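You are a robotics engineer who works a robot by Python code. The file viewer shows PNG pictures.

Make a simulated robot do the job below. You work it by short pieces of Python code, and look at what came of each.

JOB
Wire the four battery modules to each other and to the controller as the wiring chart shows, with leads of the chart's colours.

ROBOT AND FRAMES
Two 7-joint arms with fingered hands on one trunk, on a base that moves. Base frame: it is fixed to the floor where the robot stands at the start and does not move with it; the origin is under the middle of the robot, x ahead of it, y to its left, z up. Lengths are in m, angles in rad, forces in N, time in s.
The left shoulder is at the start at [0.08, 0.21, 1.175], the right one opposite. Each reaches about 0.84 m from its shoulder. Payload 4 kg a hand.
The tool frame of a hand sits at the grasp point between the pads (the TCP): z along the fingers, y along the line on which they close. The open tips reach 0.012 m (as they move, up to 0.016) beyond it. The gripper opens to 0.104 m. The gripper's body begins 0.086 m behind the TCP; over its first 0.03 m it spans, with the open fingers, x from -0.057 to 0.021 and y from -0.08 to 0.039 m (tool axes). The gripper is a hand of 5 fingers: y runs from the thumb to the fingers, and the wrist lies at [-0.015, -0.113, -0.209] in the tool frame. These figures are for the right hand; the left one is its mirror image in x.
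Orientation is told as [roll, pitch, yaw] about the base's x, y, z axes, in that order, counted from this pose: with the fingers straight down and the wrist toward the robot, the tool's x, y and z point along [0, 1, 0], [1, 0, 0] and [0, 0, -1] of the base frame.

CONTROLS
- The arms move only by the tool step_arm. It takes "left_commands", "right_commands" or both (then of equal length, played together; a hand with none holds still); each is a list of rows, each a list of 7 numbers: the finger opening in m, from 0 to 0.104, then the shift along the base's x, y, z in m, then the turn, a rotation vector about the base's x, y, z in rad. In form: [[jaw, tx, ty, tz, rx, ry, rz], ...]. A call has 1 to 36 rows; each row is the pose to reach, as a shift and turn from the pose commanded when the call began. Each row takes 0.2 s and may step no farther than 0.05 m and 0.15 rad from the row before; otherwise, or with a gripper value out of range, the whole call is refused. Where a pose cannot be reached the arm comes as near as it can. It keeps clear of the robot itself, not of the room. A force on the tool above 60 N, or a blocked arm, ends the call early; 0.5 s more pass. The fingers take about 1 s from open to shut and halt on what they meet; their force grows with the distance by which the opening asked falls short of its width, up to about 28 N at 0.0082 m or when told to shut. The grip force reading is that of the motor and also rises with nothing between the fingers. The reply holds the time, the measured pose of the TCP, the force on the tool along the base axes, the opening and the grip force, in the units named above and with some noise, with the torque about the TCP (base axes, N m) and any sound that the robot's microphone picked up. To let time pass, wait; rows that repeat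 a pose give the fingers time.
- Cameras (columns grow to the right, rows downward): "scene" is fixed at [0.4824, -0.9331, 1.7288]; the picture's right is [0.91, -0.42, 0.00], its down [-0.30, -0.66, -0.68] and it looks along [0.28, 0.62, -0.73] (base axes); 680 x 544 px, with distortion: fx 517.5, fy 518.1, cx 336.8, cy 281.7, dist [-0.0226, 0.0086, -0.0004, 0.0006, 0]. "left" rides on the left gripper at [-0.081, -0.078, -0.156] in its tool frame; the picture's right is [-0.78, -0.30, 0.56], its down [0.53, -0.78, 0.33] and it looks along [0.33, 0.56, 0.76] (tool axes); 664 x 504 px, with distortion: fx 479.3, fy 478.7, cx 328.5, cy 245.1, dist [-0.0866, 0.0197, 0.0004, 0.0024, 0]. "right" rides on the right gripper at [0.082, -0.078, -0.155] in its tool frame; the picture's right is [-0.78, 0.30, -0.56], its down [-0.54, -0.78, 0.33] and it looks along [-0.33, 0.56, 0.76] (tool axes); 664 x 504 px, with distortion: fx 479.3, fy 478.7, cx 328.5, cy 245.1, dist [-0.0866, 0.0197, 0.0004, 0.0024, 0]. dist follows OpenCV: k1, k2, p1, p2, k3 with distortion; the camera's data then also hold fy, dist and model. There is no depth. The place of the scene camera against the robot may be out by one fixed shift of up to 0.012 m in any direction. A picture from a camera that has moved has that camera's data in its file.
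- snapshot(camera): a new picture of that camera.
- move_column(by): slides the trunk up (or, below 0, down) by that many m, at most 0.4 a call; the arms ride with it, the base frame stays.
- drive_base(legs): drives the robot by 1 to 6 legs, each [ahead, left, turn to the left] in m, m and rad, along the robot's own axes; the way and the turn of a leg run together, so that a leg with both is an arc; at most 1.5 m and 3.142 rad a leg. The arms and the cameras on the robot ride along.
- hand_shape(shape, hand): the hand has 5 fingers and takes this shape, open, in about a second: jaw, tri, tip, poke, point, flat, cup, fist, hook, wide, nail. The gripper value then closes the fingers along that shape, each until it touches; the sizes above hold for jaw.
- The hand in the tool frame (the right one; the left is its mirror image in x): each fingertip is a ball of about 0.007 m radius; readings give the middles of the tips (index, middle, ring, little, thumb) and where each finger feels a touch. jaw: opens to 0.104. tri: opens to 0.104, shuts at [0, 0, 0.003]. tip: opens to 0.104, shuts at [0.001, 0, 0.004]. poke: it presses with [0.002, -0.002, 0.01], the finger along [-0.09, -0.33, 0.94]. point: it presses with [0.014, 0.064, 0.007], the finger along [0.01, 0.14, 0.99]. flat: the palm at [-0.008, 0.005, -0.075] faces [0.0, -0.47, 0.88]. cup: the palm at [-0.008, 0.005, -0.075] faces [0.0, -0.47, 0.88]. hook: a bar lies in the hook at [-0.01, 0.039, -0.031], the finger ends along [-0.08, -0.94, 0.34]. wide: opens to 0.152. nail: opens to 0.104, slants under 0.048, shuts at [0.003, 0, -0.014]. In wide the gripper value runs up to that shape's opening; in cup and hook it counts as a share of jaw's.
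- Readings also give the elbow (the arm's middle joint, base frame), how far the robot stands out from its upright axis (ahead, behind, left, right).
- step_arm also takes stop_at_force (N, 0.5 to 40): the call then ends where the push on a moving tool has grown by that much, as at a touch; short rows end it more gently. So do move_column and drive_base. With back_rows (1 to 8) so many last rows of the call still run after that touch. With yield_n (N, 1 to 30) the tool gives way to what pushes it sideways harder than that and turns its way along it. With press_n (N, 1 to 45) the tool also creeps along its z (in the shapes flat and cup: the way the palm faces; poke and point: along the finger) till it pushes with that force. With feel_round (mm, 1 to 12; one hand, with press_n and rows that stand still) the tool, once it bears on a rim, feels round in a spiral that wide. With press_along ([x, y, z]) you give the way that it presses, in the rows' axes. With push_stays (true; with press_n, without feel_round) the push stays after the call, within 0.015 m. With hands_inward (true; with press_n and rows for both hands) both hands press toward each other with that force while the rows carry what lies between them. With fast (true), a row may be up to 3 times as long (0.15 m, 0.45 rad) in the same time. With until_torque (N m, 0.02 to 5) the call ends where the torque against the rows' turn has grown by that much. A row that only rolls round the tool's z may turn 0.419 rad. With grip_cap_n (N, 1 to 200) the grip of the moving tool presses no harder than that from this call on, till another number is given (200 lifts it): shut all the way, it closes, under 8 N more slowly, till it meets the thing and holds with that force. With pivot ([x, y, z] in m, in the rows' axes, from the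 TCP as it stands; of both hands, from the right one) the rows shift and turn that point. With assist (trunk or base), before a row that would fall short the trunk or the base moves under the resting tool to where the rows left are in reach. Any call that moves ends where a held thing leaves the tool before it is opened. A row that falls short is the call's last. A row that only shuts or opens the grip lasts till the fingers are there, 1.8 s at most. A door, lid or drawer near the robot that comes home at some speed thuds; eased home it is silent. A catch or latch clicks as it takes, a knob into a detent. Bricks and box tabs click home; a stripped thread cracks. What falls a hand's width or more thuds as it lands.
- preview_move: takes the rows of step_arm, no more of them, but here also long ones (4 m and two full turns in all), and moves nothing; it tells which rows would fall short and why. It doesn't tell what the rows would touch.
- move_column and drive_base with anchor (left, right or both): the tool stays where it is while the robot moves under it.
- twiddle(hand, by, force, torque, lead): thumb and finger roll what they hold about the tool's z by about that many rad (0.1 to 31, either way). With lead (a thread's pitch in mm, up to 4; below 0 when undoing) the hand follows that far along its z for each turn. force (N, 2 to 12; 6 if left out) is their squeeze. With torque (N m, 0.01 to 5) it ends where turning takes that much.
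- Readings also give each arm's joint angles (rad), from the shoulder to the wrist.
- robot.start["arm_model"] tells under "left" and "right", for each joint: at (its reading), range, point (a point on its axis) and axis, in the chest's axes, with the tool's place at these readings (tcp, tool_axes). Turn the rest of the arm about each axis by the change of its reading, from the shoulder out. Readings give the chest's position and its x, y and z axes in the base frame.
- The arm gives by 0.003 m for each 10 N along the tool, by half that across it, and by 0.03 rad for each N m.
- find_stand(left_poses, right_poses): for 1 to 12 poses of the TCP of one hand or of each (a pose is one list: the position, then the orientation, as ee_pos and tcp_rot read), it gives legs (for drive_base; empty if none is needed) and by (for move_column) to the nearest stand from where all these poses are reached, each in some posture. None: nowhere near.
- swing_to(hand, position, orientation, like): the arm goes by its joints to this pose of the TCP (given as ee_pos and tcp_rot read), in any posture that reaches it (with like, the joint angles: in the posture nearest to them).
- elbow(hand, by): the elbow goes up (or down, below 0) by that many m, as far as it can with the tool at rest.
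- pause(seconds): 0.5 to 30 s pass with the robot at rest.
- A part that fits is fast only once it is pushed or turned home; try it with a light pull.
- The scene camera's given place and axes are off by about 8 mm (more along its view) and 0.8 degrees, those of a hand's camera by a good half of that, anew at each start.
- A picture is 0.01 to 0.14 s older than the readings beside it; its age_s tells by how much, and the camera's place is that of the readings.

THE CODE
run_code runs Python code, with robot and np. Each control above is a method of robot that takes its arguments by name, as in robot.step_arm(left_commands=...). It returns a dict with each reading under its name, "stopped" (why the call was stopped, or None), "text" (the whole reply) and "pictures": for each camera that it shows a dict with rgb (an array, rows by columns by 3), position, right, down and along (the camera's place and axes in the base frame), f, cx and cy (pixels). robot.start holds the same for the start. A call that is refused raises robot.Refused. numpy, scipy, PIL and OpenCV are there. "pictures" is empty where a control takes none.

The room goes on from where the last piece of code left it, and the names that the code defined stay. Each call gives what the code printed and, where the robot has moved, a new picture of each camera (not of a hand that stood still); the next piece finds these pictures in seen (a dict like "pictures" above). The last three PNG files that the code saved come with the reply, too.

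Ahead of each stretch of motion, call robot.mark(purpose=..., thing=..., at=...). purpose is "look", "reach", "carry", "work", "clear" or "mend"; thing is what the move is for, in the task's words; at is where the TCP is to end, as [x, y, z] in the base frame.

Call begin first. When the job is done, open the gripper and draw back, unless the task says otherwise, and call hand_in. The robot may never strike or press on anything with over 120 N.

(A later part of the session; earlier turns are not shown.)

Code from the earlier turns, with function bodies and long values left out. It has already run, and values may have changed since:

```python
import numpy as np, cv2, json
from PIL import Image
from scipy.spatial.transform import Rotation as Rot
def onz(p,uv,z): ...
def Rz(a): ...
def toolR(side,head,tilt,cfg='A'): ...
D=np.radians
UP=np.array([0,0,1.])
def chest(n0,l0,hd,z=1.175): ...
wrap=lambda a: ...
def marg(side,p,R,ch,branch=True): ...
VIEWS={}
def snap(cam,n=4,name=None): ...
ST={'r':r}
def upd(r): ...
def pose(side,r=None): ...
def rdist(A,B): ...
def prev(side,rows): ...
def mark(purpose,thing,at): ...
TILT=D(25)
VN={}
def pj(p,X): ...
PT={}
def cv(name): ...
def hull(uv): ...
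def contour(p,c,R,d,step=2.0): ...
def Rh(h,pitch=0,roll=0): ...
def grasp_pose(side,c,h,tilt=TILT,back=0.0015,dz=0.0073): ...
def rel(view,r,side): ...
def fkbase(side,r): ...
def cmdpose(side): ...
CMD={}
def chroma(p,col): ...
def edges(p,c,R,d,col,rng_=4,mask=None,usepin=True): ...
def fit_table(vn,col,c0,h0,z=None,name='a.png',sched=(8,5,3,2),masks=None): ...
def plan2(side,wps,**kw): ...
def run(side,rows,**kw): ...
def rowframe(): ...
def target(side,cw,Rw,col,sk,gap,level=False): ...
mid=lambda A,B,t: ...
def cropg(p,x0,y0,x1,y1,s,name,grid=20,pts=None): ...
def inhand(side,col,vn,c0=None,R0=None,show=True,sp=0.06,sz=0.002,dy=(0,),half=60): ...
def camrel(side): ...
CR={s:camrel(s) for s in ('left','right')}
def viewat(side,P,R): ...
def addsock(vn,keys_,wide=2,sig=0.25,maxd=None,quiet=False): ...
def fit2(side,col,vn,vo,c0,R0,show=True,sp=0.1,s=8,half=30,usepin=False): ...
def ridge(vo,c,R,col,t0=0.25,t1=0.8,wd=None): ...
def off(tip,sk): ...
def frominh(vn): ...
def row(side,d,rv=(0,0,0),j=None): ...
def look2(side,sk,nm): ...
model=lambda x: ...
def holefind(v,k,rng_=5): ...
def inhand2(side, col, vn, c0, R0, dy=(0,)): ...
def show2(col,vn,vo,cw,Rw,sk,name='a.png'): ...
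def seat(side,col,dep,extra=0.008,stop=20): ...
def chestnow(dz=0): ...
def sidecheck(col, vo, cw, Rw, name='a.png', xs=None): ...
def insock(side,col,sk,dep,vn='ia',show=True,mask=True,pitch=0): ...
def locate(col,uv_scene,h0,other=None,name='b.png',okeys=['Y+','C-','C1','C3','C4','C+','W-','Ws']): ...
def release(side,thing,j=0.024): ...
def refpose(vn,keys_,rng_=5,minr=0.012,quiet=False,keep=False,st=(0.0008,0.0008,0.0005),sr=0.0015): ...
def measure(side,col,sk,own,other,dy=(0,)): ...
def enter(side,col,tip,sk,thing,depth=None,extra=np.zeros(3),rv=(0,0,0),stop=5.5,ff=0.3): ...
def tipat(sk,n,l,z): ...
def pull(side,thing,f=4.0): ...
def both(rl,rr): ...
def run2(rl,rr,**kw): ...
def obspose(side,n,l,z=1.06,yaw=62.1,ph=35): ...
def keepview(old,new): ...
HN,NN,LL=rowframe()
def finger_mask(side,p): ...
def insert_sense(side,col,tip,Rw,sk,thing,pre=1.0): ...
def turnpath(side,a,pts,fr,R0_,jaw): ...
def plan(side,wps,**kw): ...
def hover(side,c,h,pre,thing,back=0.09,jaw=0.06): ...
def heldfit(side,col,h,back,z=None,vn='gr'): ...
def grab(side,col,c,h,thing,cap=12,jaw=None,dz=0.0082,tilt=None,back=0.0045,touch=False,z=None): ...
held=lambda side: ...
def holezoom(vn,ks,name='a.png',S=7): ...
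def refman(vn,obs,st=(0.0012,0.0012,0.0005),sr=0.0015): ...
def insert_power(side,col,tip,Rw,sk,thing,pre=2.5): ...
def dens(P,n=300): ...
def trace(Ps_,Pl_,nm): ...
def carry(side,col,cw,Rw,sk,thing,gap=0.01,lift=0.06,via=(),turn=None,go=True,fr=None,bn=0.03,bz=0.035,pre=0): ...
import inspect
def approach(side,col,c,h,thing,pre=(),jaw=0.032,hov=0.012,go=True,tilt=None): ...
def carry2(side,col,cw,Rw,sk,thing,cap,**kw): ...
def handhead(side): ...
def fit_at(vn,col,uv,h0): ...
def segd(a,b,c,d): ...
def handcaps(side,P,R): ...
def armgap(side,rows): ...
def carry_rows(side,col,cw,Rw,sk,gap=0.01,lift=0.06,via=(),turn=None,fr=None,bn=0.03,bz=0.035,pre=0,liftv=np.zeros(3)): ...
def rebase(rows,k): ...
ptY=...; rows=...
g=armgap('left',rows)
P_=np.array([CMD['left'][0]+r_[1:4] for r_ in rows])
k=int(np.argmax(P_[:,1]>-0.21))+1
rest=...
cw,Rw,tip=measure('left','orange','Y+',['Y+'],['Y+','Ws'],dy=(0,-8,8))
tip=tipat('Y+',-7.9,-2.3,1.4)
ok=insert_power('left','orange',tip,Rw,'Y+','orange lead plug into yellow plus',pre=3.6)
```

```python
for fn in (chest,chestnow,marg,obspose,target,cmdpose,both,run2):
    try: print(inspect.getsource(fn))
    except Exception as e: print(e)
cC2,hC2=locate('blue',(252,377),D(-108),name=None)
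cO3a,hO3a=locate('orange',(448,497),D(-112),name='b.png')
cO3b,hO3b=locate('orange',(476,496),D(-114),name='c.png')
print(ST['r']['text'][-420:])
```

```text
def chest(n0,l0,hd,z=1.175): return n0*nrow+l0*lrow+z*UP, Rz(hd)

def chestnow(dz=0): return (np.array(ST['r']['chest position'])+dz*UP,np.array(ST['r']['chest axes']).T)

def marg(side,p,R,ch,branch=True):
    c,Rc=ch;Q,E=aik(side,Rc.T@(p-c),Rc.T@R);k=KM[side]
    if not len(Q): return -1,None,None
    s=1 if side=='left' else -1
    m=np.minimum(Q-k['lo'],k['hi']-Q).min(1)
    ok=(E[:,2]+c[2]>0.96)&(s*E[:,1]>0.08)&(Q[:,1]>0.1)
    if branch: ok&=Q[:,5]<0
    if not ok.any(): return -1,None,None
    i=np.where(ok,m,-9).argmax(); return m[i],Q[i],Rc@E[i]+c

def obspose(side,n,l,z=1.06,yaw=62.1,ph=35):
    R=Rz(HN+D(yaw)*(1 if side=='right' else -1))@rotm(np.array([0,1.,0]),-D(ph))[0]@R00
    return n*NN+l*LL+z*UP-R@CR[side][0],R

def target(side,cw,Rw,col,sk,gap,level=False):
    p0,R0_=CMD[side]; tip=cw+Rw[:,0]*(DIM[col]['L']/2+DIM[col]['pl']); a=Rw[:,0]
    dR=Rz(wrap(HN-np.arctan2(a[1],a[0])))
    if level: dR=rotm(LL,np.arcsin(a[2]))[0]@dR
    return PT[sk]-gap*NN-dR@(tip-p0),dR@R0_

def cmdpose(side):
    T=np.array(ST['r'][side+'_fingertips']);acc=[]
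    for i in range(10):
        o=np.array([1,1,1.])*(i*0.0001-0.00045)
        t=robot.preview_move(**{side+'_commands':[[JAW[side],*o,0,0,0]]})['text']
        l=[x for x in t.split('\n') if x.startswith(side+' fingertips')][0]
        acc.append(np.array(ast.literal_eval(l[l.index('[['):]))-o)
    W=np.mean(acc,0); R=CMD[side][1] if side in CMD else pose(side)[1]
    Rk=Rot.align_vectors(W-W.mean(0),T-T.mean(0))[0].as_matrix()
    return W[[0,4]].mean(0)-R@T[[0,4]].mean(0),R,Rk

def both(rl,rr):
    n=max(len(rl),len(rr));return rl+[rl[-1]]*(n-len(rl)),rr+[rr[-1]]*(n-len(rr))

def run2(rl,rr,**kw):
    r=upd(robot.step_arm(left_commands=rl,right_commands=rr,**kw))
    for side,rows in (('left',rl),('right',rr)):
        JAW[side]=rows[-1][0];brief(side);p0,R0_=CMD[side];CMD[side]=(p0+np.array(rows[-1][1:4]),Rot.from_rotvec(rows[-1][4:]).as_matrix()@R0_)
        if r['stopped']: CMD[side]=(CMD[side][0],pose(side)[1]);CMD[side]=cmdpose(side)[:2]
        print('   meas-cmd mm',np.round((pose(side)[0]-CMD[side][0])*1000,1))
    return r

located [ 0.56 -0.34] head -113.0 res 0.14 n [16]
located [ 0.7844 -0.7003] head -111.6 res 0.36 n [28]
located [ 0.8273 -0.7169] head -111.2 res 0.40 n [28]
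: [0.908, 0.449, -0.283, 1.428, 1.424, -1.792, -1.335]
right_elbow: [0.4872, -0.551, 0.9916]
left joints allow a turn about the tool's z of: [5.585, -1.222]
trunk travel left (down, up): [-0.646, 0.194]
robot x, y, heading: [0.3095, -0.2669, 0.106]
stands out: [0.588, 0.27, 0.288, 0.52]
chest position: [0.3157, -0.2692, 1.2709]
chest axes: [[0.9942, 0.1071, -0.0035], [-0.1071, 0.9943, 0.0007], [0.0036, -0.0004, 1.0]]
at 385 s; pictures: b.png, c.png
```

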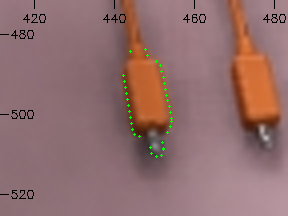

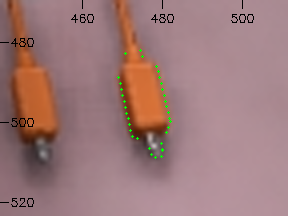

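```python
def sockpose(side,sk,col,extra=0.008):
    R=toolR(side,HN+D(6.5)*(1 if side=='left' else -1),TILT)
    return PT[sk]-(0.0175-extra)*NN-0.006*R[:,2],R
POS={'gC':grasp_pose('left',cC2,D(-106)),'Ws':sockpose('left','Ws','blue'),'g3a':grasp_pose('left',cO3a,D(-108)),'g3b':grasp_pose('left',cO3b,D(-108)),'W+':sockpose('left','W+','orange'),'P-':sockpose('left','P-','orange')}
print({k:(round(PT[k]@NN,3),round(PT[k]@LL,3)) for k in ('Ws','W+','P-')}, 'chest now n,l',chestnow()[0]@NN,chestnow()[0]@LL)
for l0 in (-0.45,-0.50,-0.55):
  for hd in (0,-15,-25):
    for z in (1.22,1.27):
        ch=chest(0.28,l0,HN+D(hd),z)
        m=[marg('left',*POS[k],ch)[0] for k in POS]
        mo=[marg('right',*obspose('right',0.593,lo,z=1.075),ch)[0] for lo in (-0.98,-1.08)]
        print(l0,hd,z,np.round(m,2),np.round(mo,2))
```

```text
{'Ws': (np.float64(0.874), np.float64(-0.496)), 'W+': (np.float64(0.874), np.float64(-0.537)), 'P-': (np.float64(0.874), np.float64(-0.596))} chest now n,l 0.2816225388347496 -0.3046701094959431
-0.45 0 1.22 [ 0.   -1.    0.86 -1.   -1.   -1.  ] [ 0.41 -1.  ]
-0.45 0 1.27 [-1.   -1.    0.72 -1.   -1.   -1.  ] [ 0.42 -1.  ]
-0.45 -15 1.22 [-1.    0.12  1.11  0.93  0.1  -1.  ] [ 0.43 -1.  ]
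-0.45 -15 1.27 [-1.    0.25  1.03  0.8   0.22 -1.  ] [ 0.42 -1.  ]
-0.45 -25 1.22 [-1.    0.18  1.04  1.12  0.11  0.11] [ 0.39 -1.  ]
-0.45 -25 1.27 [-1.    0.27  1.13  1.02  0.24  0.23] [ 0.26 -1.  ]
-0.5 0 1.22 [ 0.01  0.18  1.09  0.84  0.23 -1.  ] [0.45 0.27]
-0.5 0 1.27 [-1.    0.28  0.97  0.7  -1.   -1.  ] [0.46 0.25]
-0.5 -15 1.22 [-1.    0.17  1.07  1.15  0.14  0.1 ] [0.56 0.25]
-0.5 -15 1.27 [-1.    0.3   1.16  1.03  0.25  0.24] [ 0.56 -1.  ]
-0.5 -25 1.22 [-1.    0.24  1.    1.08  0.18  0.12] [ 0.53 -1.  ]
-0.5 -25 1.27 [-1.    0.36  1.09  1.17  0.3   0.24] [ 0.54 -1.  ]
-0.55 0 1.22 [ 0.05  0.21  1.13  1.05  0.18 -1.  ] [0.46 0.41]
-0.55 0 1.27 [-1.    0.32  1.16  0.93  0.28 -1.  ] [0.47 0.42]
-0.55 -15 1.22 [0.05 0.27 1.02 1.11 0.21 0.12] [0.66 0.43]
-0.55 -15 1.27 [-1.    0.39  1.13  1.21  0.3   0.25] [0.67 0.42]
-0.55 -25 1.22 [0.04 0.33 0.87 1.04 0.25 0.18] [0.64 0.39]
-0.55 -25 1.27 [0.04 0.45 0.99 1.14 0.37 0.27] [0.64 0.25]
at 385 s; pictures: none, as the robot has not moved
```

```python
S2=(0.28,-0.50,HN-D(15))
chs=[chest(0.2816+(S2[0]-0.2816)*f,-0.3047+(S2[1]+0.3047)*f,0.107+(S2[2]-0.107)*f,1.271) for f in (0,0.5,1)]
for n_,l_ in ((0.62,-0.41),(0.66,-0.42),(0.70,-0.42)):
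    for hd in (-80,-60,-40):
        p_=n_*NN+l_*LL+0.96*UP;R_=toolR('left',D(hd),TILT)
        ms=[marg('left',p_,R_,c_) for c_ in chs]
        Po,Ro=pose('right');g=min(segd(a,b,c,d)-r1-r2 for a,b,r1 in handcaps('left',p_,R_) for c,d,r2 in handcaps('right',Po,Ro))
        print(n_,l_,hd,[round(m[0],2) for m in ms],'gap %.3f'%g,np.round(ms[0][1],1) if ms[0][1] is not None else None,np.round(ms[2][1],1) if ms[2][1] is not None else None)
# observer search
vr=cv('rr');Pr,Rr=pose('right')
lefts=[POS[k] for k in ('Ws','g3a','g3b','W+','P-')]+[(POS[k][0]+0.07*UP,POS[k][1]) for k in ('g3a','g3b')]+[(POS['g3b'][0]+0.1*UP+0.07*LL,Rz(D(45))@POS['g3b'][1]),(POS['g3b'][0]+0.1*UP+0.15*LL+0.04*NN,Rz(D(90))@POS['g3b'][1])]
res=[]
for n_ in (0.5,0.56,0.62,0.68):
  for l_ in (-0.96,-1.0,-1.04):
    for z_ in (1.075,):
      for yaw in (45,55,65):
        P_,R_=obspose('right',n_,l_,z=z_,yaw=yaw);m,q,e=marg('right',P_,R_,chs[2])
        if m<0.15: continue
        oc=handcaps('right',P_,R_);oc+=[(e,oc[3][1],0.05)]
        g=min(segd(a,b,c,d)-r1-r2 for L_ in lefts for a,b,r1 in handcaps('left',*L_) for c,d,r2 in oc)
        Rc=R_@CR['right'][1] if np.shape(CR['right'][1])==(3,3) else None
        cp=P_+R_@CR['right'][0];ax=np.array([[-0.78,0.30,-0.56],[-0.54,-0.78,0.33],[-0.33,0.56,0.76]])@R_.T
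        uv=[(lambda x:(int(328+479*x[0]/x[2]),int(245+479*x[1]/x[2])))(ax@(PT[k]-cp)) for k in ('Ws','P-')]
        print(n_,l_,z_,yaw,'m %.2f gap %.3f'%(m,g),uv,'ang %.0f'%np.degrees(np.arctan2((PT['P-']-cp)@LL,(PT['P-']-cp)@NN)),'tcp',np.round([P_@NN,P_@LL,P_[2]],2))
```

```text
0.62 -0.41 -80 [np.float64(0.56), np.float64(0.26), np.float64(0.1)] gap 0.147 [-1.2  0.1  0.2  2.  -0.4 -1.4  1.1] [ 1.8  1.2 -2.5  2.5 -0.  -0.9  1.7]
0.62 -0.41 -60 [np.float64(0.38), np.float64(0.3), np.float64(0.03)] gap 0.154 [-1.3  0.2  0.2  1.9 -0.7 -1.6  1.5] [ 1.3  1.2 -2.5  2.5 -0.2 -1.5  2.4]
0.62 -0.41 -40 [np.float64(0.22), np.float64(0.23), np.float64(0.13)] gap 0.153 [-1.5  0.4  0.4  1.7 -0.9 -1.8  1.7] [ 0.4  1.5 -2.4  2.4  0.5 -1.9 -2.9]
0.66 -0.42 -80 [np.float64(0.67), np.float64(0.36), np.float64(0.19)] gap 0.120 [ 0.1  1.3 -1.9  1.9  0.4 -1.3  2.3] [ 1.7  1.1 -2.2  2.4  0.2 -0.9  1.6]
0.66 -0.42 -60 [np.float64(0.46), np.float64(0.41), np.float64(0.16)] gap 0.127 [-1.3  0.3  0.3  1.8 -0.6 -1.5  1.4] [ 1.7  0.8 -2.4  2.4 -0.1 -1.4  1.7]
0.66 -0.42 -40 [np.float64(0.32), np.float64(0.17), np.float64(0.21)] gap 0.125 [-1.5  0.5  0.5  1.6 -1.  -1.7  1.7] [ 1.6  0.5 -2.4  2.3 -0.4 -1.8  1.9]
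0.7 -0.42 -80 [np.float64(0.76), np.float64(0.47), np.float64(0.3)] gap 0.109 [ 0.2  1.2 -1.8  1.8  0.4 -1.3  2.1] [ 1.5  1.2 -2.1  2.3  0.3 -0.9  1.6]
0.7 -0.42 -60 [np.float64(0.54), np.float64(0.49), np.float64(0.25)] gap 0.111 [-1.3  0.4  0.5  1.7 -0.7 -1.4  1.3] [ 1.6  0.8 -2.1  2.3  0.  -1.4  1.7]
0.7 -0.42 -40 [np.float64(0.4), np.float64(0.37), np.float64(0.28)] gap 0.105 [-1.3  0.5  0.4  1.6 -0.9 -1.6  1.6] [ 1.5  0.4 -2.1  2.3 -0.3 -1.7  1.8]
0.5 -0.96 1.075 45 m 0.55 gap 0.069 [(149, 102), (191, 155)] ang 44 tcp [ 0.67 -0.91  0.99]
0.5 -0.96 1.075 55 m 0.53 gap 0.041 [(224, 154), (259, 205)] ang 44 tcp [ 0.65 -0.88  0.99]
0.5 -0.96 1.075 65 m 0.54 gap 0.020 [(290, 205), (320, 256)] ang 44 tcp [ 0.64 -0.85  0.99]
0.5 -1.0 1.075 45 m 0.54 gap 0.108 [(134, 82), (173, 132)] ang 47 tcp [ 0.67 -0.95  0.99]
0.5 -1.0 1.075 55 m 0.54 gap 0.078 [(212, 136), (244, 183)] ang 47 tcp [ 0.65 -0.92  0.99]
0.5 -1.0 1.075 65 m 0.50 gap 0.055 [(280, 188), (307, 234)] ang 47 tcp [ 0.64 -0.89  0.99]
0.5 -1.04 1.075 45 m 0.56 gap 0.146 [(120, 64), (157, 112)] ang 50 tcp [ 0.67 -0.99  0.99]
0.5 -1.04 1.075 55 m 0.50 gap 0.117 [(201, 120), (231, 164)] ang 50 tcp [ 0.65 -0.96  0.99]
0.5 -1.04 1.075 65 m 0.41 gap 0.092 [(271, 172), (296, 215)] ang 50 tcp [ 0.64 -0.93  0.99]
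0.56 -0.96 1.075 45 m 0.71 gap 0.061 [(103, 83), (145, 141)] ang 49 tcp [ 0.73 -0.91  0.99]
0.56 -0.96 1.075 55 m 0.68 gap 0.037 [(184, 137), (218, 190)] ang 49 tcp [ 0.71 -0.88  0.99]
0.56 -0.96 1.075 65 m 0.57 gap 0.026 [(254, 188), (282, 240)] ang 49 tcp [ 0.7  -0.85  0.99]
0.56 -1.0 1.075 45 m 0.69 gap 0.097 [(88, 63), (128, 117)] ang 52 tcp [ 0.73 -0.95  0.99]
0.56 -1.0 1.075 55 m 0.59 gap 0.074 [(173, 118), (204, 168)] ang 52 tcp [ 0.71 -0.92  0.99]
0.56 -1.0 1.075 65 m 0.49 gap 0.058 [(245, 170), (270, 217)] ang 52 tcp [ 0.7  -0.89  0.99]
0.56 -1.04 1.075 45 m 0.61 gap 0.133 [(74, 44), (111, 94)] ang 55 tcp [ 0.73 -0.99  0.99]
0.56 -1.04 1.075 55 m 0.50 gap 0.109 [(162, 101), (191, 147)] ang 55 tcp [ 0.71 -0.96  0.99]
0.56 -1.04 1.075 65 m 0.39 gap 0.092 [(236, 154), (259, 197)] ang 55 tcp [ 0.7  -0.93  0.99]
0.62 -0.96 1.075 45 m 0.77 gap 0.060 [(46, 61), (89, 124)] ang 55 tcp [ 0.79 -0.91  0.99]
0.62 -0.96 1.075 55 m 0.67 gap 0.029 [(137, 116), (169, 173)] ang 55 tcp [ 0.77 -0.88  0.99]
0.62 -0.96 1.075 65 m 0.56 gap 0.002 [(212, 167), (237, 221)] ang 55 tcp [ 0.76 -0.85  0.99]
0.62 -1.0 1.075 45 m 0.67 gap 0.098 [(32, 39), (71, 97)] ang 58 tcp [ 0.79 -0.95  0.99]
0.62 -1.0 1.075 55 m 0.58 gap 0.067 [(127, 97), (155, 149)] ang 58 tcp [ 0.77 -0.92  0.99]
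0.62 -1.0 1.075 65 m 0.46 gap 0.041 [(204, 150), (226, 198)] ang 58 tcp [ 0.76 -0.89  0.99]
0.62 -1.04 1.075 45 m 0.40 gap 0.136 [(18, 19), (55, 73)] ang 60 tcp [ 0.79 -0.99  0.99]
0.62 -1.04 1.075 55 m 0.31 gap 0.105 [(117, 79), (143, 127)] ang 60 tcp [ 0.77 -0.96  0.99]
0.62 -1.04 1.075 65 m 0.24 gap 0.078 [(197, 133), (217, 177)] ang 60 tcp [ 0.76 -0.93  0.99]
0.68 -0.96 1.075 45 m 0.54 gap 0.088 [(-23, 33), (16, 102)] ang 62 tcp [ 0.85 -0.91  0.99]
0.68 -0.96 1.075 55 m 0.44 gap 0.057 [(81, 92), (108, 152)] ang 62 tcp [ 0.83 -0.88  0.99]
0.68 -0.96 1.075 65 m 0.36 gap 0.024 [(164, 144), (183, 199)] ang 62 tcp [ 0.82 -0.85  0.99]
0.68 -1.0 1.075 45 m 0.24 gap 0.121 [(-37, 10), (0, 73)] ang 64 tcp [ 0.85 -0.95  0.99]
at 385 s; pictures: none, as the robot has not moved
```

```python
release('left','orange lead plug in yellow plus',0.025)
p0,R0_=CMD['left'];hh=handhead('left')
cC2=np.array([0.5585,-0.338]);hC2=D(-110);hg=hC2+D(4);a=wrap(hg-hh)
pre=[(p0-0.05*R0_[:,2]-0.02*NN,Rz(0.04*a)@R0_,0.03)]+turnpath('left',a,[(0.73,-0.15,0.975),(0.63,-0.26,0.96)],[0.42,0.80],R0_,0.034)
rows=approach('left','blue',cC2,hg,'blue lead plug for white sense',pre=pre,jaw=0.030,hov=0.013,go=False)
g=armgap('left',rows);print(g)
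if g.min()>30:
    approach('left','blue',cC2,hg,'blue lead plug for white sense',pre=pre,jaw=0.030,hov=0.013)
    snap('left',6,'g3');VN.pop('g3',None);c,h=fit_table(['g3'],'blue',cC2,hC2,sched=(14,8,5,3,2))
```

```text
left t 385.9 stop None pos [ 0.8569 -0.0479  0.9144] rpy [-0.439, 0.003, 1.802] F [0.5, -0.8, 0.3] T [0.03, 0.0, 0.01] w 0.0259 gf 0.0
   q [-0.274, 0.585, -0.225, 1.232, -0.656, -1.808, 2.145] elbow [0.5153, -0.0718, 1.0098] tips [0.0004, 0.0201, 0.004] [0.0, -0.0198, 0.0022] chest z 1.271
   >> ["left joints allow a turn about the tool's z of: [5.76, -1.222]"]
   cmd [ 0.8562 -0.0474  0.9149] meas-cmd mm [ 0.7 -0.5 -0.5]
22 every row is in reach
every row is in reach
left fingertips at the last pose, as now bent (base frame): [[0.579, -0.343, 0.871], [0.566, -0.305, 0.921], [0.569, -0.287, 0.92], [0.571, -0.275, 0.92], [0.541, -0.331, 0.872]]
[237. 250. 258. 267. 277. 269. 264. 260. 258. 258. 256. 251. 242. 233. 221. 209. 196. 178. 164. 150. 145. 145.]
22 every row is in reach
left t 390.6 stop None pos [ 0.5606 -0.3349  0.8743] rpy [-0.436, 0.008, -0.281] F [-0.2, 0.1, -0.2] T [0.0, -0.03, -0.01] w 0.0297 gf 0.0
   q [-0.445, -0.323, -0.466, 2.021, -0.117, -0.974, 0.621] elbow [0.2646, -0.0048, 0.9921] tips [-0.0002, 0.0222, 0.0036] [-0.0004, -0.0226, 0.0031] chest z 1.2709
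   >> ["left joints allow a turn about the tool's z of: [4.538, -1.222]"]
   cmd [ 0.5594 -0.3349  0.8751] meas-cmd mm [ 1.2  0.  -0.8]
plug [ 0.5584 -0.3387] head -115.3 res 0.20 n 123
at 391 s; pictures: scene, left, a.png
```

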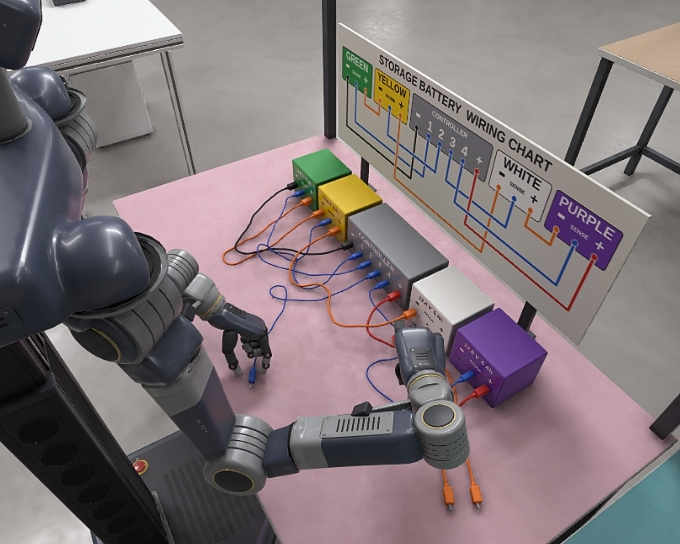

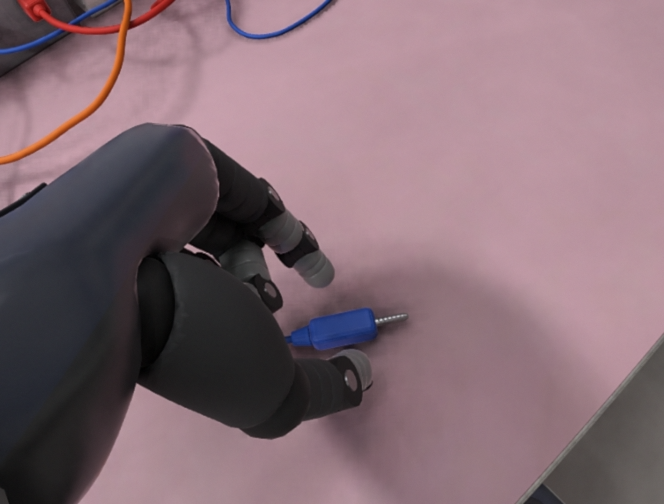

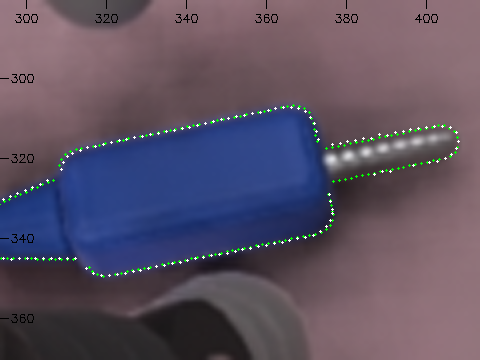

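```python
hg=h+D(5);s_=np.array([-np.sin(hg),np.cos(hg)])
cw,Rw=grab('left','blue',np.array(c[:2])+0.0009*s_,hg,'blue lead plug for white sense',back=0.004,jaw=0.026,dz=0.008)
print(held('left'))
p0,R0_=CMD['left'];Pm=0.70*NN-0.43*LL+0.965*UP;am=wrap(D(-55)-hg)
rows=plan2('left',[(p0+0.055*UP+0.008*NN,Rz(0.1*am)@R0_,0),(Pm,Rz(am)@R0_,0)],v=0.03)
print(len(rows),prev('left',rows),armgap('left',rows))
```

```text
left t 393.2 stop None pos [ 0.5625 -0.336   0.8626] rpy [-0.436, 0.004, -0.36] F [-0.3, 0.7, 0.3] T [0.02, 0.0, 0.04] w 0.0074 gf 5.7
   q [-0.457, -0.309, -0.405, 1.979, 0.005, -0.942, 0.478] elbow [0.2676, -0.0054, 0.9885] tips [-0.0011, 0.011, 0.0038] [-0.0013, -0.0112, 0.0031] chest z 1.2709
   >> ['left_touch: [[0.0002, 0.0058, 0.0038], -, -, -, [-0.0014, -0.007, 0.0036]]', "left joints allow a turn about the tool's z of: [4.189, -1.396]"]
   cmd [ 0.5612 -0.3336  0.8628] meas-cmd mm [ 1.3 -2.4 -0.2]
held: c [ 0.5581 -0.3386  0.8585] head -115.0 res 0.16 n 51 in tool [-1.8 -3.2  5.4]
False
11 every row is in reach
left fingertips at the last pose, as now bent (base frame): [[0.757, -0.341, 0.961], [0.727, -0.321, 1.008], [0.713, -0.309, 1.01], [0.706, -0.299, 1.009], [0.738, -0.354, 0.962]] [155. 159. 157. 154. 154. 155. 140. 127. 116. 105. 100.]
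at 393 s; pictures: scene, left, b.png
```

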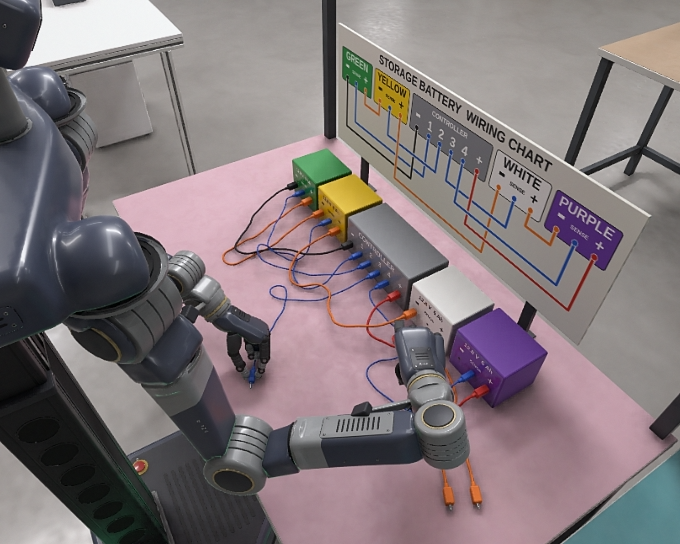

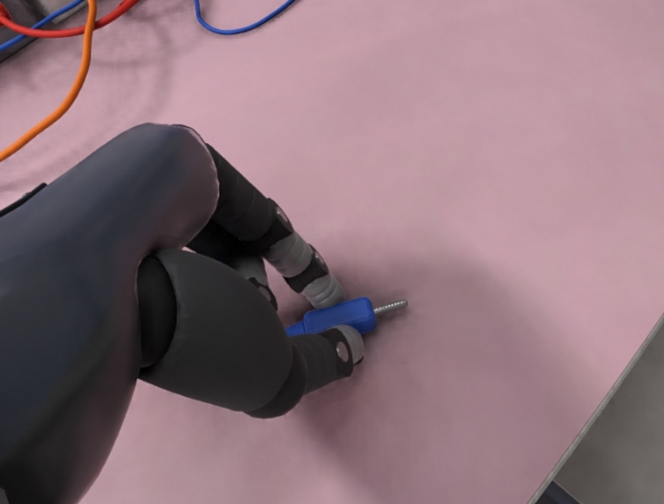

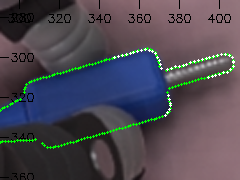

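```python
mark('carry','blue lead plug to white sense',Pm)
r=run('left',rows,grip_cap_n=18)
bx,by,bh=ST['r']['robot x, y, heading'];chn=chestnow()[0]
goal=chest(*S2,1.271)[0];dW=goal[:2]-chn[:2];dth=S2[2]-bh
# an arc: the way and the turn run together, so the chord is turned by half the turn
Rm=Rz(-(bh+dth/2))[:2,:2];leg=Rm@dW*(dth/2)/np.sin(dth/2);print('as arc',leg,'as straight',Rz(-bh)[:2,:2]@dW,dth,dW@NN[:2],dW@LL[:2])
```

```text
left t 395.9 stop None pos [ 0.7464 -0.3448  0.9645] rpy [-0.441, 0.004, 0.614] F [-0.8, 0.0, -0.3] T [0.0, -0.02, 0.01] w 0.0075 gf 8.5
   q [-0.572, 0.456, -0.541, 1.662, -0.435, -1.665, 1.635] elbow [0.4772, -0.0948, 0.9939] tips [-0.0011, 0.011, 0.0038] [-0.0013, -0.0112, 0.0031] chest z 1.2704
   >> ['left_touch: [[-0.0009, 0.005, 0.0045], -, -, -, [-0.0011, -0.0077, 0.0033]]', "left joints allow a turn about the tool's z of: [4.887, -0.698]"]
   cmd [ 0.746  -0.3441  0.965 ] meas-cmd mm [ 0.4 -0.7 -0.5]
as arc [ 0.0245 -0.1976] as straight [-0.0004 -0.1986] -0.251175014593341 -0.0025392552005990823 -0.1985496916386991
at 396 s; pictures: scene, left
```

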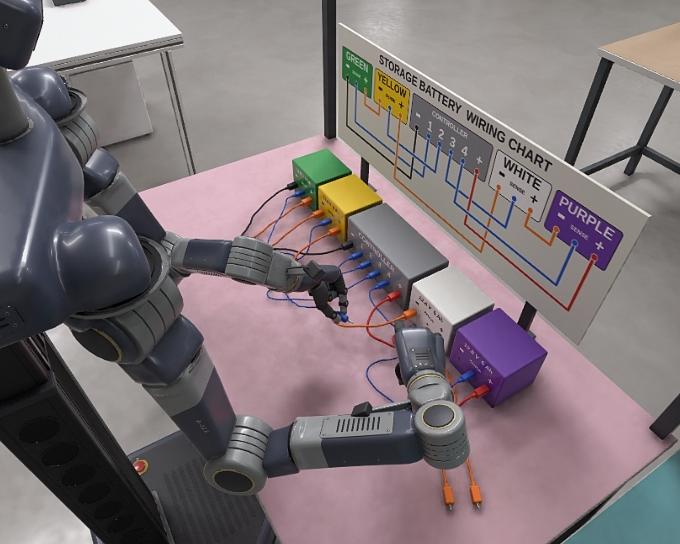

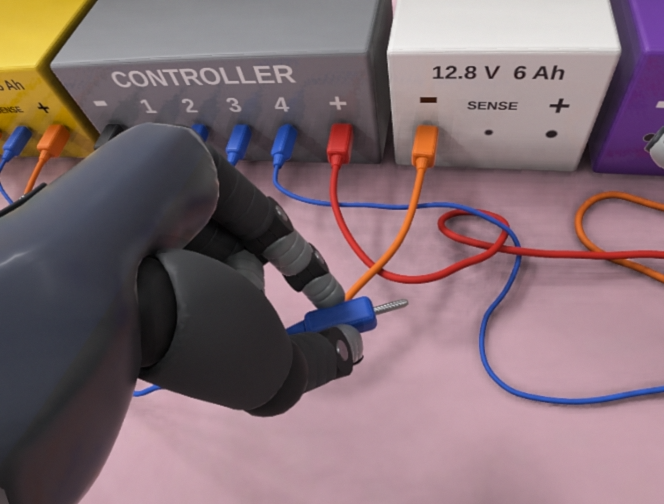

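```python
cands=dict(VIEWS);cands.update({'start_'+k:v for k,v in robot.start['pictures'].items()})
for k,v in cands.items():
    try:
        X=np.array([[0.4824,-0.9331,z] for z in (0.0,0.3,0.6,0.9,1.1)]);dd=(X-np.array(v['position']))@np.array(v['along']);u=pj(v,X)
        okk=(dd>0.1)&(u[:,0]>0)&(u[:,0]<660)&(u[:,1]>0)&(u[:,1]<500)&(dd/np.linalg.norm(X-np.array(v['position']),axis=1)>0.7)
        if okk.any(): print(k,np.round(v['position'],2),okk.astype(int),np.round(u[okk]).tolist())
    except Exception as e: print(k,'err',e)
```

```text
R0 [ 0.32 -0.36  1.34] [1 1 1 1 0] [[239.0, 469.0], [293.0, 474.0], [376.0, 481.0], [518.0, 490.0]]
gr [ 0.49 -0.32  1.04] [1 0 0 0 0] [[639.0, 328.0]]
g3 [ 0.48 -0.32  1.05] [1 0 0 0 0] [[652.0, 346.0]]
R6 [ 0.84 -0.32  1.06] [1 1 1 0 0] [[467.0, 336.0], [529.0, 281.0], [630.0, 188.0]]
start_right [ 0.32 -0.36  1.34] [1 1 1 1 0] [[239.0, 469.0], [293.0, 474.0], [376.0, 481.0], [518.0, 491.0]]
at 396 s; pictures: none, as the robot has not moved
```

```python
Image.fromarray(np.hstack([VIEWS['R0']['rgb'],VIEWS['R6']['rgb']])).save('a.png')
```

```text
at 396 s; pictures: a.png
```

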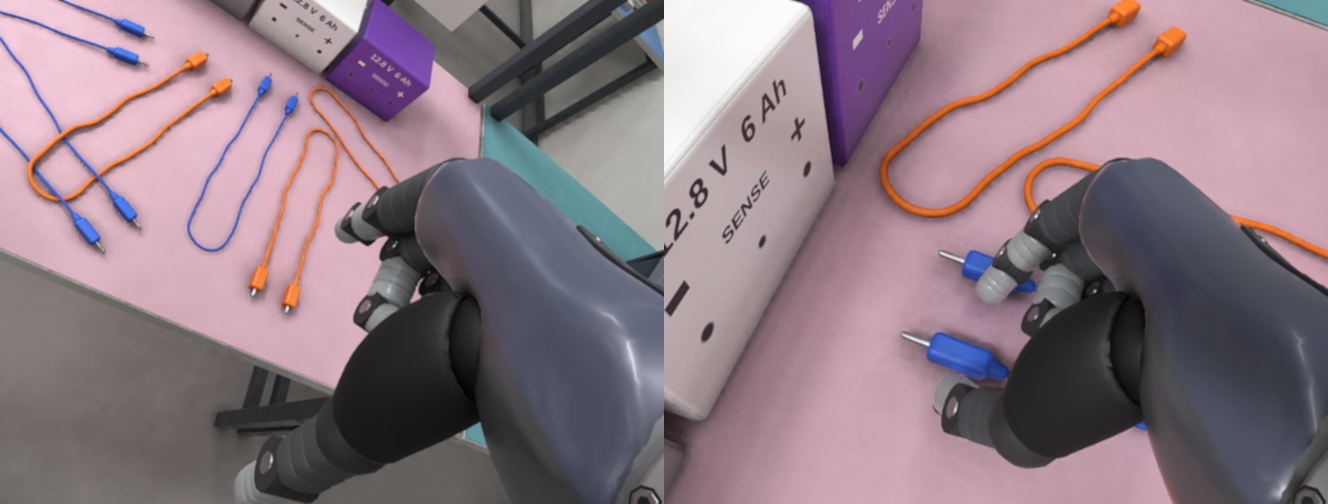

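```python
v=VIEWS['R0']
for uv in ((218,428),(216,412),(300,425),(250,400)):
    for z in (0.0,0.04):
        q=onz(v,uv,z);print(uv,z,np.round(q[:2],3),'n,l',round(q@NN,3),round(q@LL,3))
Pr,Rr=pose('right');w=Pr+Rr@np.array([-0.015,-0.113,-0.209]);print('wrist n,l,z',w@NN,w@LL,w[2])
X=np.array([n_*NN+l_*LL+0.85*UP for n_ in (0.4,0.55,0.7) for l_ in (-0.95,-1.1,-1.2)])
for k,v in cands.items():
    dd=(X-np.array(v['position']))@np.array(v['along']);u=pj(v,X);hh_,ww_=v['rgb'].shape[:2]
    okk=(dd>0.1)&(u[:,0]>0)&(u[:,0]<ww_)&(u[:,1]>0)&(u[:,1]<hh_)&(dd/np.linalg.norm(X-np.array(v['position']),axis=1)>0.7)
    if okk.any(): print(k,np.round(v['position'],2),okk.astype(int),np.round(u[okk]).astype(int).tolist())
cropg(VIEWS['R0'],400,0,664,504,2,'a.png',grid=50)
```

```text
(218, 428) 0.0 [ 0.556 -0.828] n,l 0.455 -0.888
(218, 428) 0.04 [ 0.549 -0.814] n,l 0.449 -0.873
(216, 412) 0.0 [ 0.593 -0.804] n,l 0.493 -0.868
(216, 412) 0.04 [ 0.585 -0.791] n,l 0.487 -0.854
(300, 425) 0.0 [ 0.667 -1.069] n,l 0.536 -1.14
(300, 425) 0.04 [ 0.657 -1.048] n,l 0.529 -1.118
(250, 400) 0.0 [ 0.666 -0.885] n,l 0.557 -0.958
(250, 400) 0.04 [ 0.656 -0.87 ] n,l 0.548 -0.941
wrist n,l,z 0.6515675854086979 -0.7708169108297374 1.0955655375596087
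R0 [ 0.32 -0.36  1.34] [1 1 1 1 1 1 1 1 1] [[474, 460], [538, 483], [575, 495], [480, 359], [539, 388], [573, 405], [484, 275], [538, 309], [569, 328]]
R2 [ 0.67 -0.59  1.43] [0 0 0 0 0 0 1 1 0] [[273, 448], [362, 488]]
R6 [ 0.84 -0.32  1.06] [0 0 0 1 0 0 0 0 0] [[637, 10]]
start_right [ 0.32 -0.36  1.34] [1 1 1 1 1 1 1 1 1] [[473, 460], [538, 483], [575, 496], [479, 359], [538, 389], [572, 405], [484, 275], [538, 309], [569, 328]]
at 396 s; pictures: a.png
```

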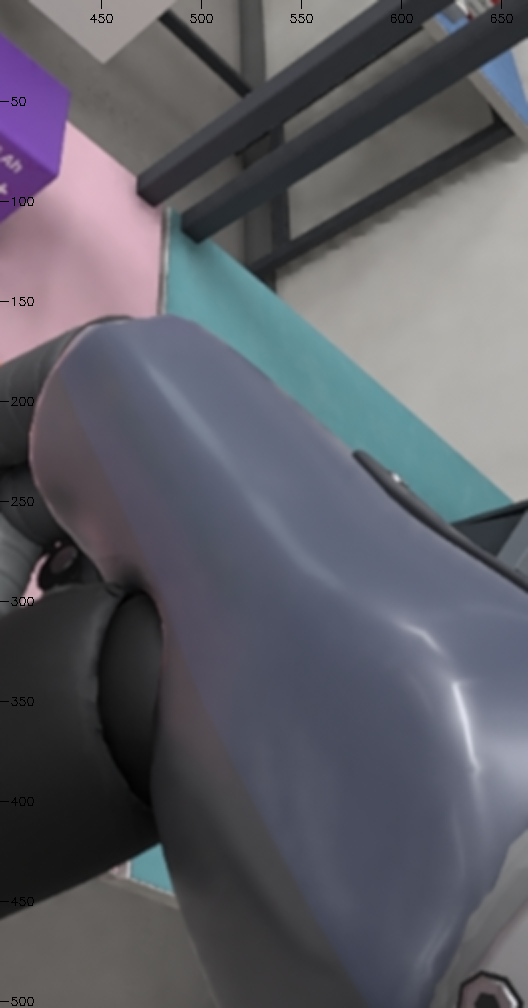

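```python
mark('carry','blue lead plug to white sense',CMD['left'][0])
r=upd(robot.drive_base(legs=[[0.021,-0.198,-0.251]],anchor='left'));print(r['text'])
for s in ('left','right'):
    CMD[s]=pose(s);CMD[s]=cmdpose(s)[:2];print(s,CMD[s][0],np.round((pose(s)[0]-CMD[s][0])*1000,1),np.degrees(rdist(cmdpose(s)[2],CMD[s][1])))
print(chestnow()[0]@NN,chestnow()[0]@LL)
```

```text
time: 400.8
left_ee_pos: [0.7472, -0.3426, 0.9643]
left_tcp_rot: [-0.435, 0.004, 0.605]
left_ft_force: [-1.0, 0.7, 0.9]
left_torque: [-0.01, 0.02, 0.02]
left_grip_width: 0.0089
left_gripper_force: 7.6
left_shape: tip
left_fingertips: [[-0.0011, 0.011, 0.0038], [0.0091, -0.0018, -0.0582], [0.0254, -0.004, -0.0657], [0.0374, -0.0052, -0.0701], [-0.0013, -0.0112, 0.0031]]
left_touch: [[-0.001, 0.0055, 0.0043], -, -, -, [-0.0014, -0.0061, 0.0031]]
left_joint angles: [-0.042, -0.216, -0.129, 2.304, -0.302, -1.375, 1.005]
left_elbow: [0.3542, -0.2484, 0.9818]
right_ee_pos: [0.7451, -0.7952, 0.9876]
right_tcp_rot: [0.006, -0.603, 0.95]
right_ft_force: [0.5, -0.2, 0.3]
right_torque: [0.0, 0.0, 0.0]
right_grip_width: 0.0691
right_gripper_force: 0.1
right_shape: tip
right_fingertips: [[-0.0003, 0.0421, 0.0033], [-0.0089, -0.0045, -0.0468], [-0.0252, -0.0067, -0.0547], [-0.0359, -0.008, -0.0617], [0.0003, -0.0419, 0.0028]]
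right_joint angles: [0.904, 0.452, -0.283, 1.421, 1.424, -1.791, -1.335]
right_elbow: [0.4256, -0.7833, 0.9908]
trunk travel left (down, up): [-0.646, 0.194]
robot x, y, heading: [0.3248, -0.4659, -0.146]
stands out: [0.51, 0.27, 0.276, 0.52]
chest position: [0.3285, -0.4654, 1.2705]
chest axes: [[0.9894, -0.1452, -0.0015], [0.1452, 0.9894, 0.0007], [0.0013, -0.0009, 1.0]]
left [ 0.746  -0.343   0.9633] [1.2 0.4 1. ] 0.7883490062453199
right [ 0.7463 -0.794   0.987 ] [-1.2 -1.2  0.6] 0.5728075331053835
0.2711130293554643 -0.5010061230301514
at 401 s; pictures: scene, right
```

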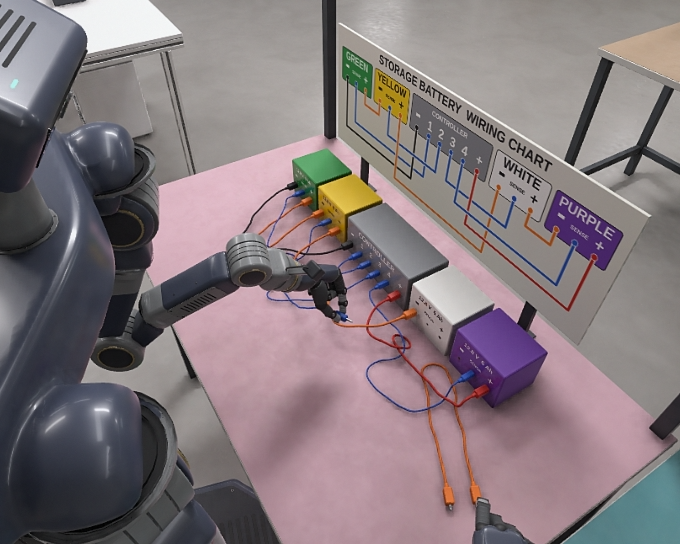

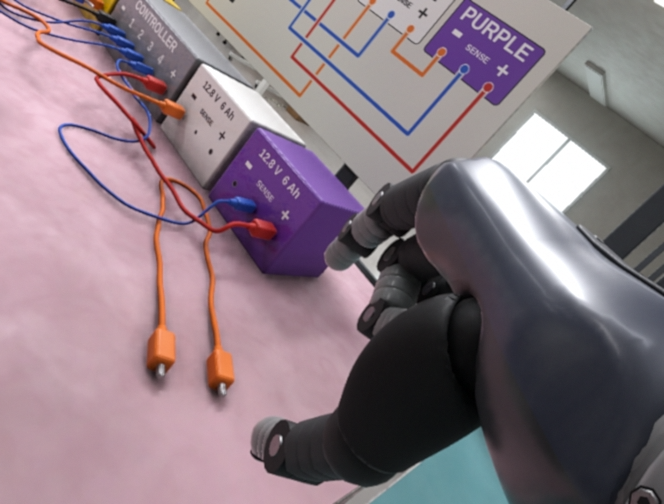

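```python
snap('right',4,'m2');refpose('m2',['Ws','W+','P-'],7)
snap('left',4,'m1');refpose('m1',['Ws','W+'],7)
cw,Rw=frominh('m1');print(cw,np.degrees(np.arctan2(Rw[1,0],Rw[0,0])))
VN.pop('m1',None);cw,Rw=frominh('m1')
pt,Rt=target('left',cw,Rw,'blue','Ws',0.010)
dR=Rz(D(2));tp=PT['Ws']-0.010*NN;pt=tp+dR@(pt-tp);Rt=dR@Rt
p0,R0_=CMD['left'];B=pt-0.008*NN+0.07*UP
rl=plan2('left',[(B,Rt,0),(pt,Rt,0)],v=0.03,w=0.11);rl+=[rl[-1]]*2
Po,Ro=obspose('right',0.62,-0.995,z=1.075,yaw=56)
rr=plan2('right',[(Po,Ro,0.07)],v=0.016)
rl,rr=both(rl,rr)
print(len(rl),robot.preview_move(left_commands=rl,right_commands=rr)['text'])
```

```text
m2 Ws:(1.0,0.8)306 W+:(0.9,0.7)413 P-:(0.9,0.8)218 | corr [-0.5  0.4  0.   0.3  0.2  1.3]
m1 Ws:(0.7,-0.6)503 W+:(0.4,-0.5)450 | corr [-0.3  0.2 -0.   0.1  0.3  0.2]
[ 0.7475 -0.3474  0.9601] -59.76209525781643
17 every row is in reach
left fingertips at the last pose, as now bent (base frame): [[0.885, -0.384, 0.891], [0.853, -0.404, 0.943], [0.837, -0.41, 0.944], [0.825, -0.414, 0.942], [0.89, -0.406, 0.892]]
right fingertips at the last pose, as now bent (base frame): [[0.891, -0.78, 1.009], [0.868, -0.843, 1.024], [0.88, -0.857, 1.029], [0.887, -0.867, 1.034], [0.86, -0.842, 0.961]]
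at 401 s; pictures: scene
```

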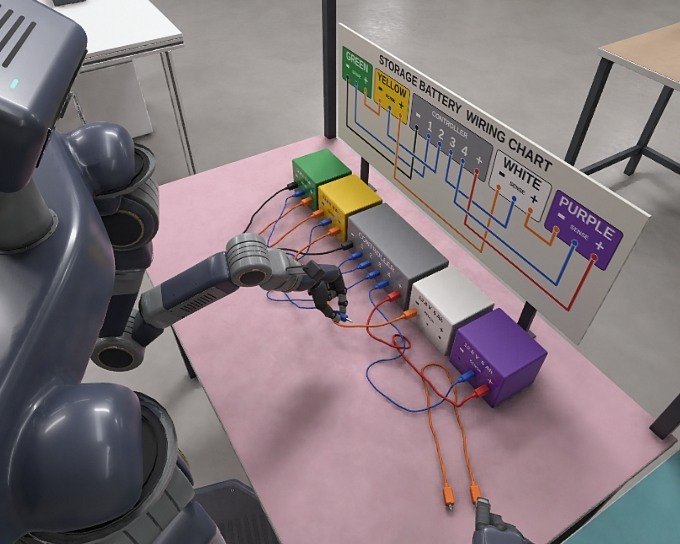

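```python
cO3a,hO3a=locate('orange',(448,497),D(-112),other='right',name=None,okeys=['Ws','W+','P-'])
cO3b,hO3b=locate('orange',(476,496),D(-114),other='right',name=None,okeys=['Ws','W+','P-'])
mark('carry','blue lead plug to white sense',pt)
r=run2(rl,rr)
cw,Rw,tip=measure('left','blue','Ws',['Ws','W+','P-'],['Ws','W+','P-'],dy=(0,-8,8));print(np.degrees(handhead('left')))
```

```text
located [ 0.7848 -0.6992] head -111.5 res 0.21 n [50, 28]
located [ 0.8273 -0.7164] head -111.7 res 0.17 n [53, 22]
left t 404.9 stop None pos [ 0.8847 -0.396   0.8954] rpy [-0.434, 0.0, 1.797] F [0.7, 0.0, 0.0] T [0.0, 0.01, 0.02] w 0.008 gf 8.3
   q [-0.489, 0.627, 0.044, 1.093, -0.789, -1.892, 2.356] elbow [0.5642, -0.3624, 1.0151] tips [-0.0011, 0.011, 0.0038] [-0.0013, -0.0112, 0.0031] chest z 1.2709
   >> ['left_touch: [[-0.0007, 0.0051, 0.0049], -, -, -, [-0.002, -0.007, 0.0026]]', "left joints allow a turn about the tool's z of: [6.109, -1.047]", "right joints allow a turn about the tool's z of: [4.189, -0.524]"]
   meas-cmd mm [ 0.6 -0.9  1.2]
right t 404.9 stop None pos [ 0.8749 -0.8122  0.9881] rpy [0.003, -0.608, 1.092] F [-0.5, -0.3, -0.3] T [-0.01, -0.01, 0.0] w 0.0691 gf 0.1
   q [0.621, 0.92, -0.29, 0.681, 1.485, -1.677, -1.597] elbow [0.5351, -0.8461, 1.0744] tips [-0.0003, 0.0421, 0.0033] [0.0003, -0.0419, 0.0028] chest z 1.2709
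   >> ['left_touch: [[-0.0007, 0.0051, 0.0049], -, -, -, [-0.002, -0.007, 0.0026]]', "left joints allow a turn about the tool's z of: [6.109, -1.047]", "right joints allow a turn about the tool's z of: [4.189, -0.524]"]
   meas-cmd mm [0.2 0.2 0.8]
m1 Ws:(1.1,-0.8)152 W+:(1.2,-0.2)198 P-:- | corr [-0.4 -0.1 -0.1 -0.1  0.2  0.1]
tip - socket (n,l,z) mm [-10.9  -1.9   0.1]
own view: head 10.6 res 0.26 n 66
tip - socket (n,l,z) mm [-9.9 -1.   0.1]
side mm -21:-0.3(w7) -18:-0.4(w9) -15:+0.0(w11) -12:+0.5(w15) -9:+0.4(w16) 9:+7.2(w12) 11:-1.0(w14) 13:-0.6(w12) 15:+0.3(w11)
13.341388843805227
at 405 s; pictures: scene, right, left, a.png
```

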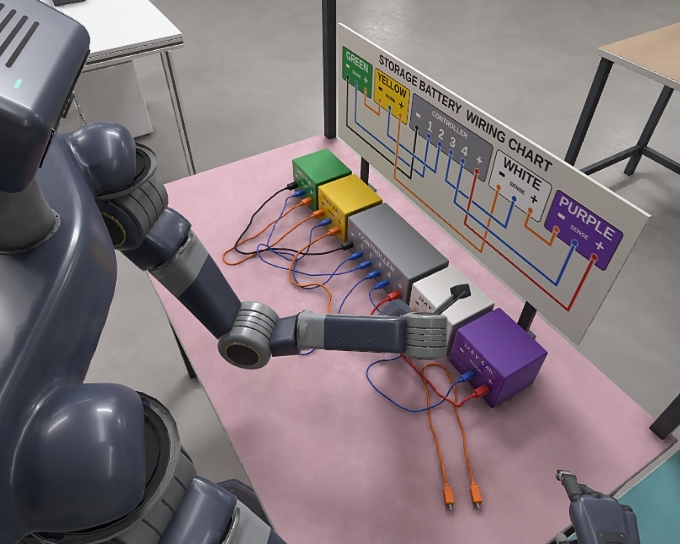

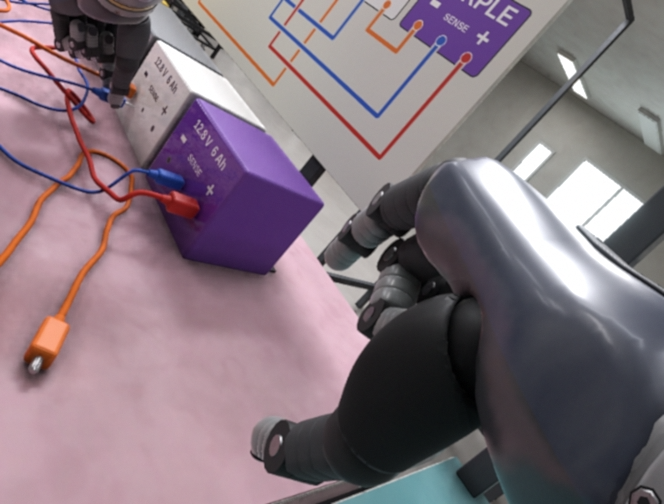

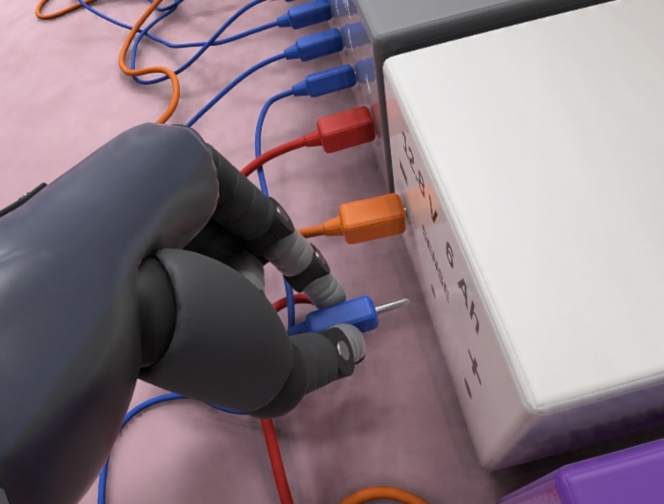

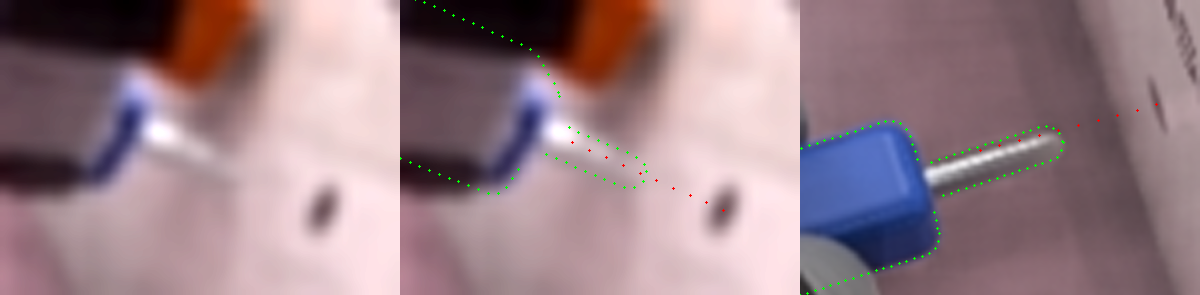

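```python
tip=tipat('Ws',-9.9,-1.15,0.4)
side,col,sk,thing='left','blue','Ws','blue lead plug into white sense';sg=-1
dep=enter(side,col,tip,sk,thing,depth=0.0084,rv=(0,0,0),stop=6,ff=0.15)
x,_=insock(side,col,sk,max(dep,0.002))
if dep>0.004 and abs(x[1]-HN)<D(8):
    cap=26 if ST['r']['left_gripper_force']>14 else 30
    p=0.0143-dep+0.0095+(pose(side)[0]-CMD[side][0])@NN;n=int(np.ceil(p/0.0017))
    r=run(side,[row(side,np.zeros(3))]+[row(side,NN*p*(i+1)/n+sg*LL*0.0015*(i+1)/n) for i in range(n)],grip_cap_n=cap,stop_at_force=17)
    ok='snap' in r['text']
    if ok: pull(side,thing)
    x,_=insock(side,col,sk,0.012);print(ok)
```

```text
left t 407.2 stop stopped in row 9 (left hand): the force on the tool changed by as much as was asked; the commanded pose now lies on the row's line, as far along as the tool got pos [ 0.8966 -0.3916  0.8943] rpy [-0.433, 0.0, 1.797] F [-3.1, -1.0, 1.0] T [0.02, 0.01, -0.02] w 0.0074 gf 17.0
   q [-0.468, 0.656, 0.047, 1.044, -0.789, -1.864, 2.351] elbow [0.5728, -0.3634, 1.0217] tips [-0.0006, 0.0086, 0.0041] [-0.0013, -0.0112, 0.0031] chest z 1.2707
   >> ['left_touch: [[-0.0016, 0.0055, 0.003], -, -, -, [-0.0013, -0.0071, 0.0031]]', "left joints allow a turn about the tool's z of: [5.934, -1.047]", "stopped in row 9 (left hand): the force on the tool changed by as much as was asked; the commanded pose now lies on the row's line, as far along as the tool got"]
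   cmd [ 0.8968 -0.3921  0.8941] meas-cmd mm [-0.2  0.5  0.2]
== depth mm 2.4
in socket: depth 1.7 yaw 4.0 lateral 0.8 res 0.27 n 23
at 407 s; pictures: scene, left, a.png
```

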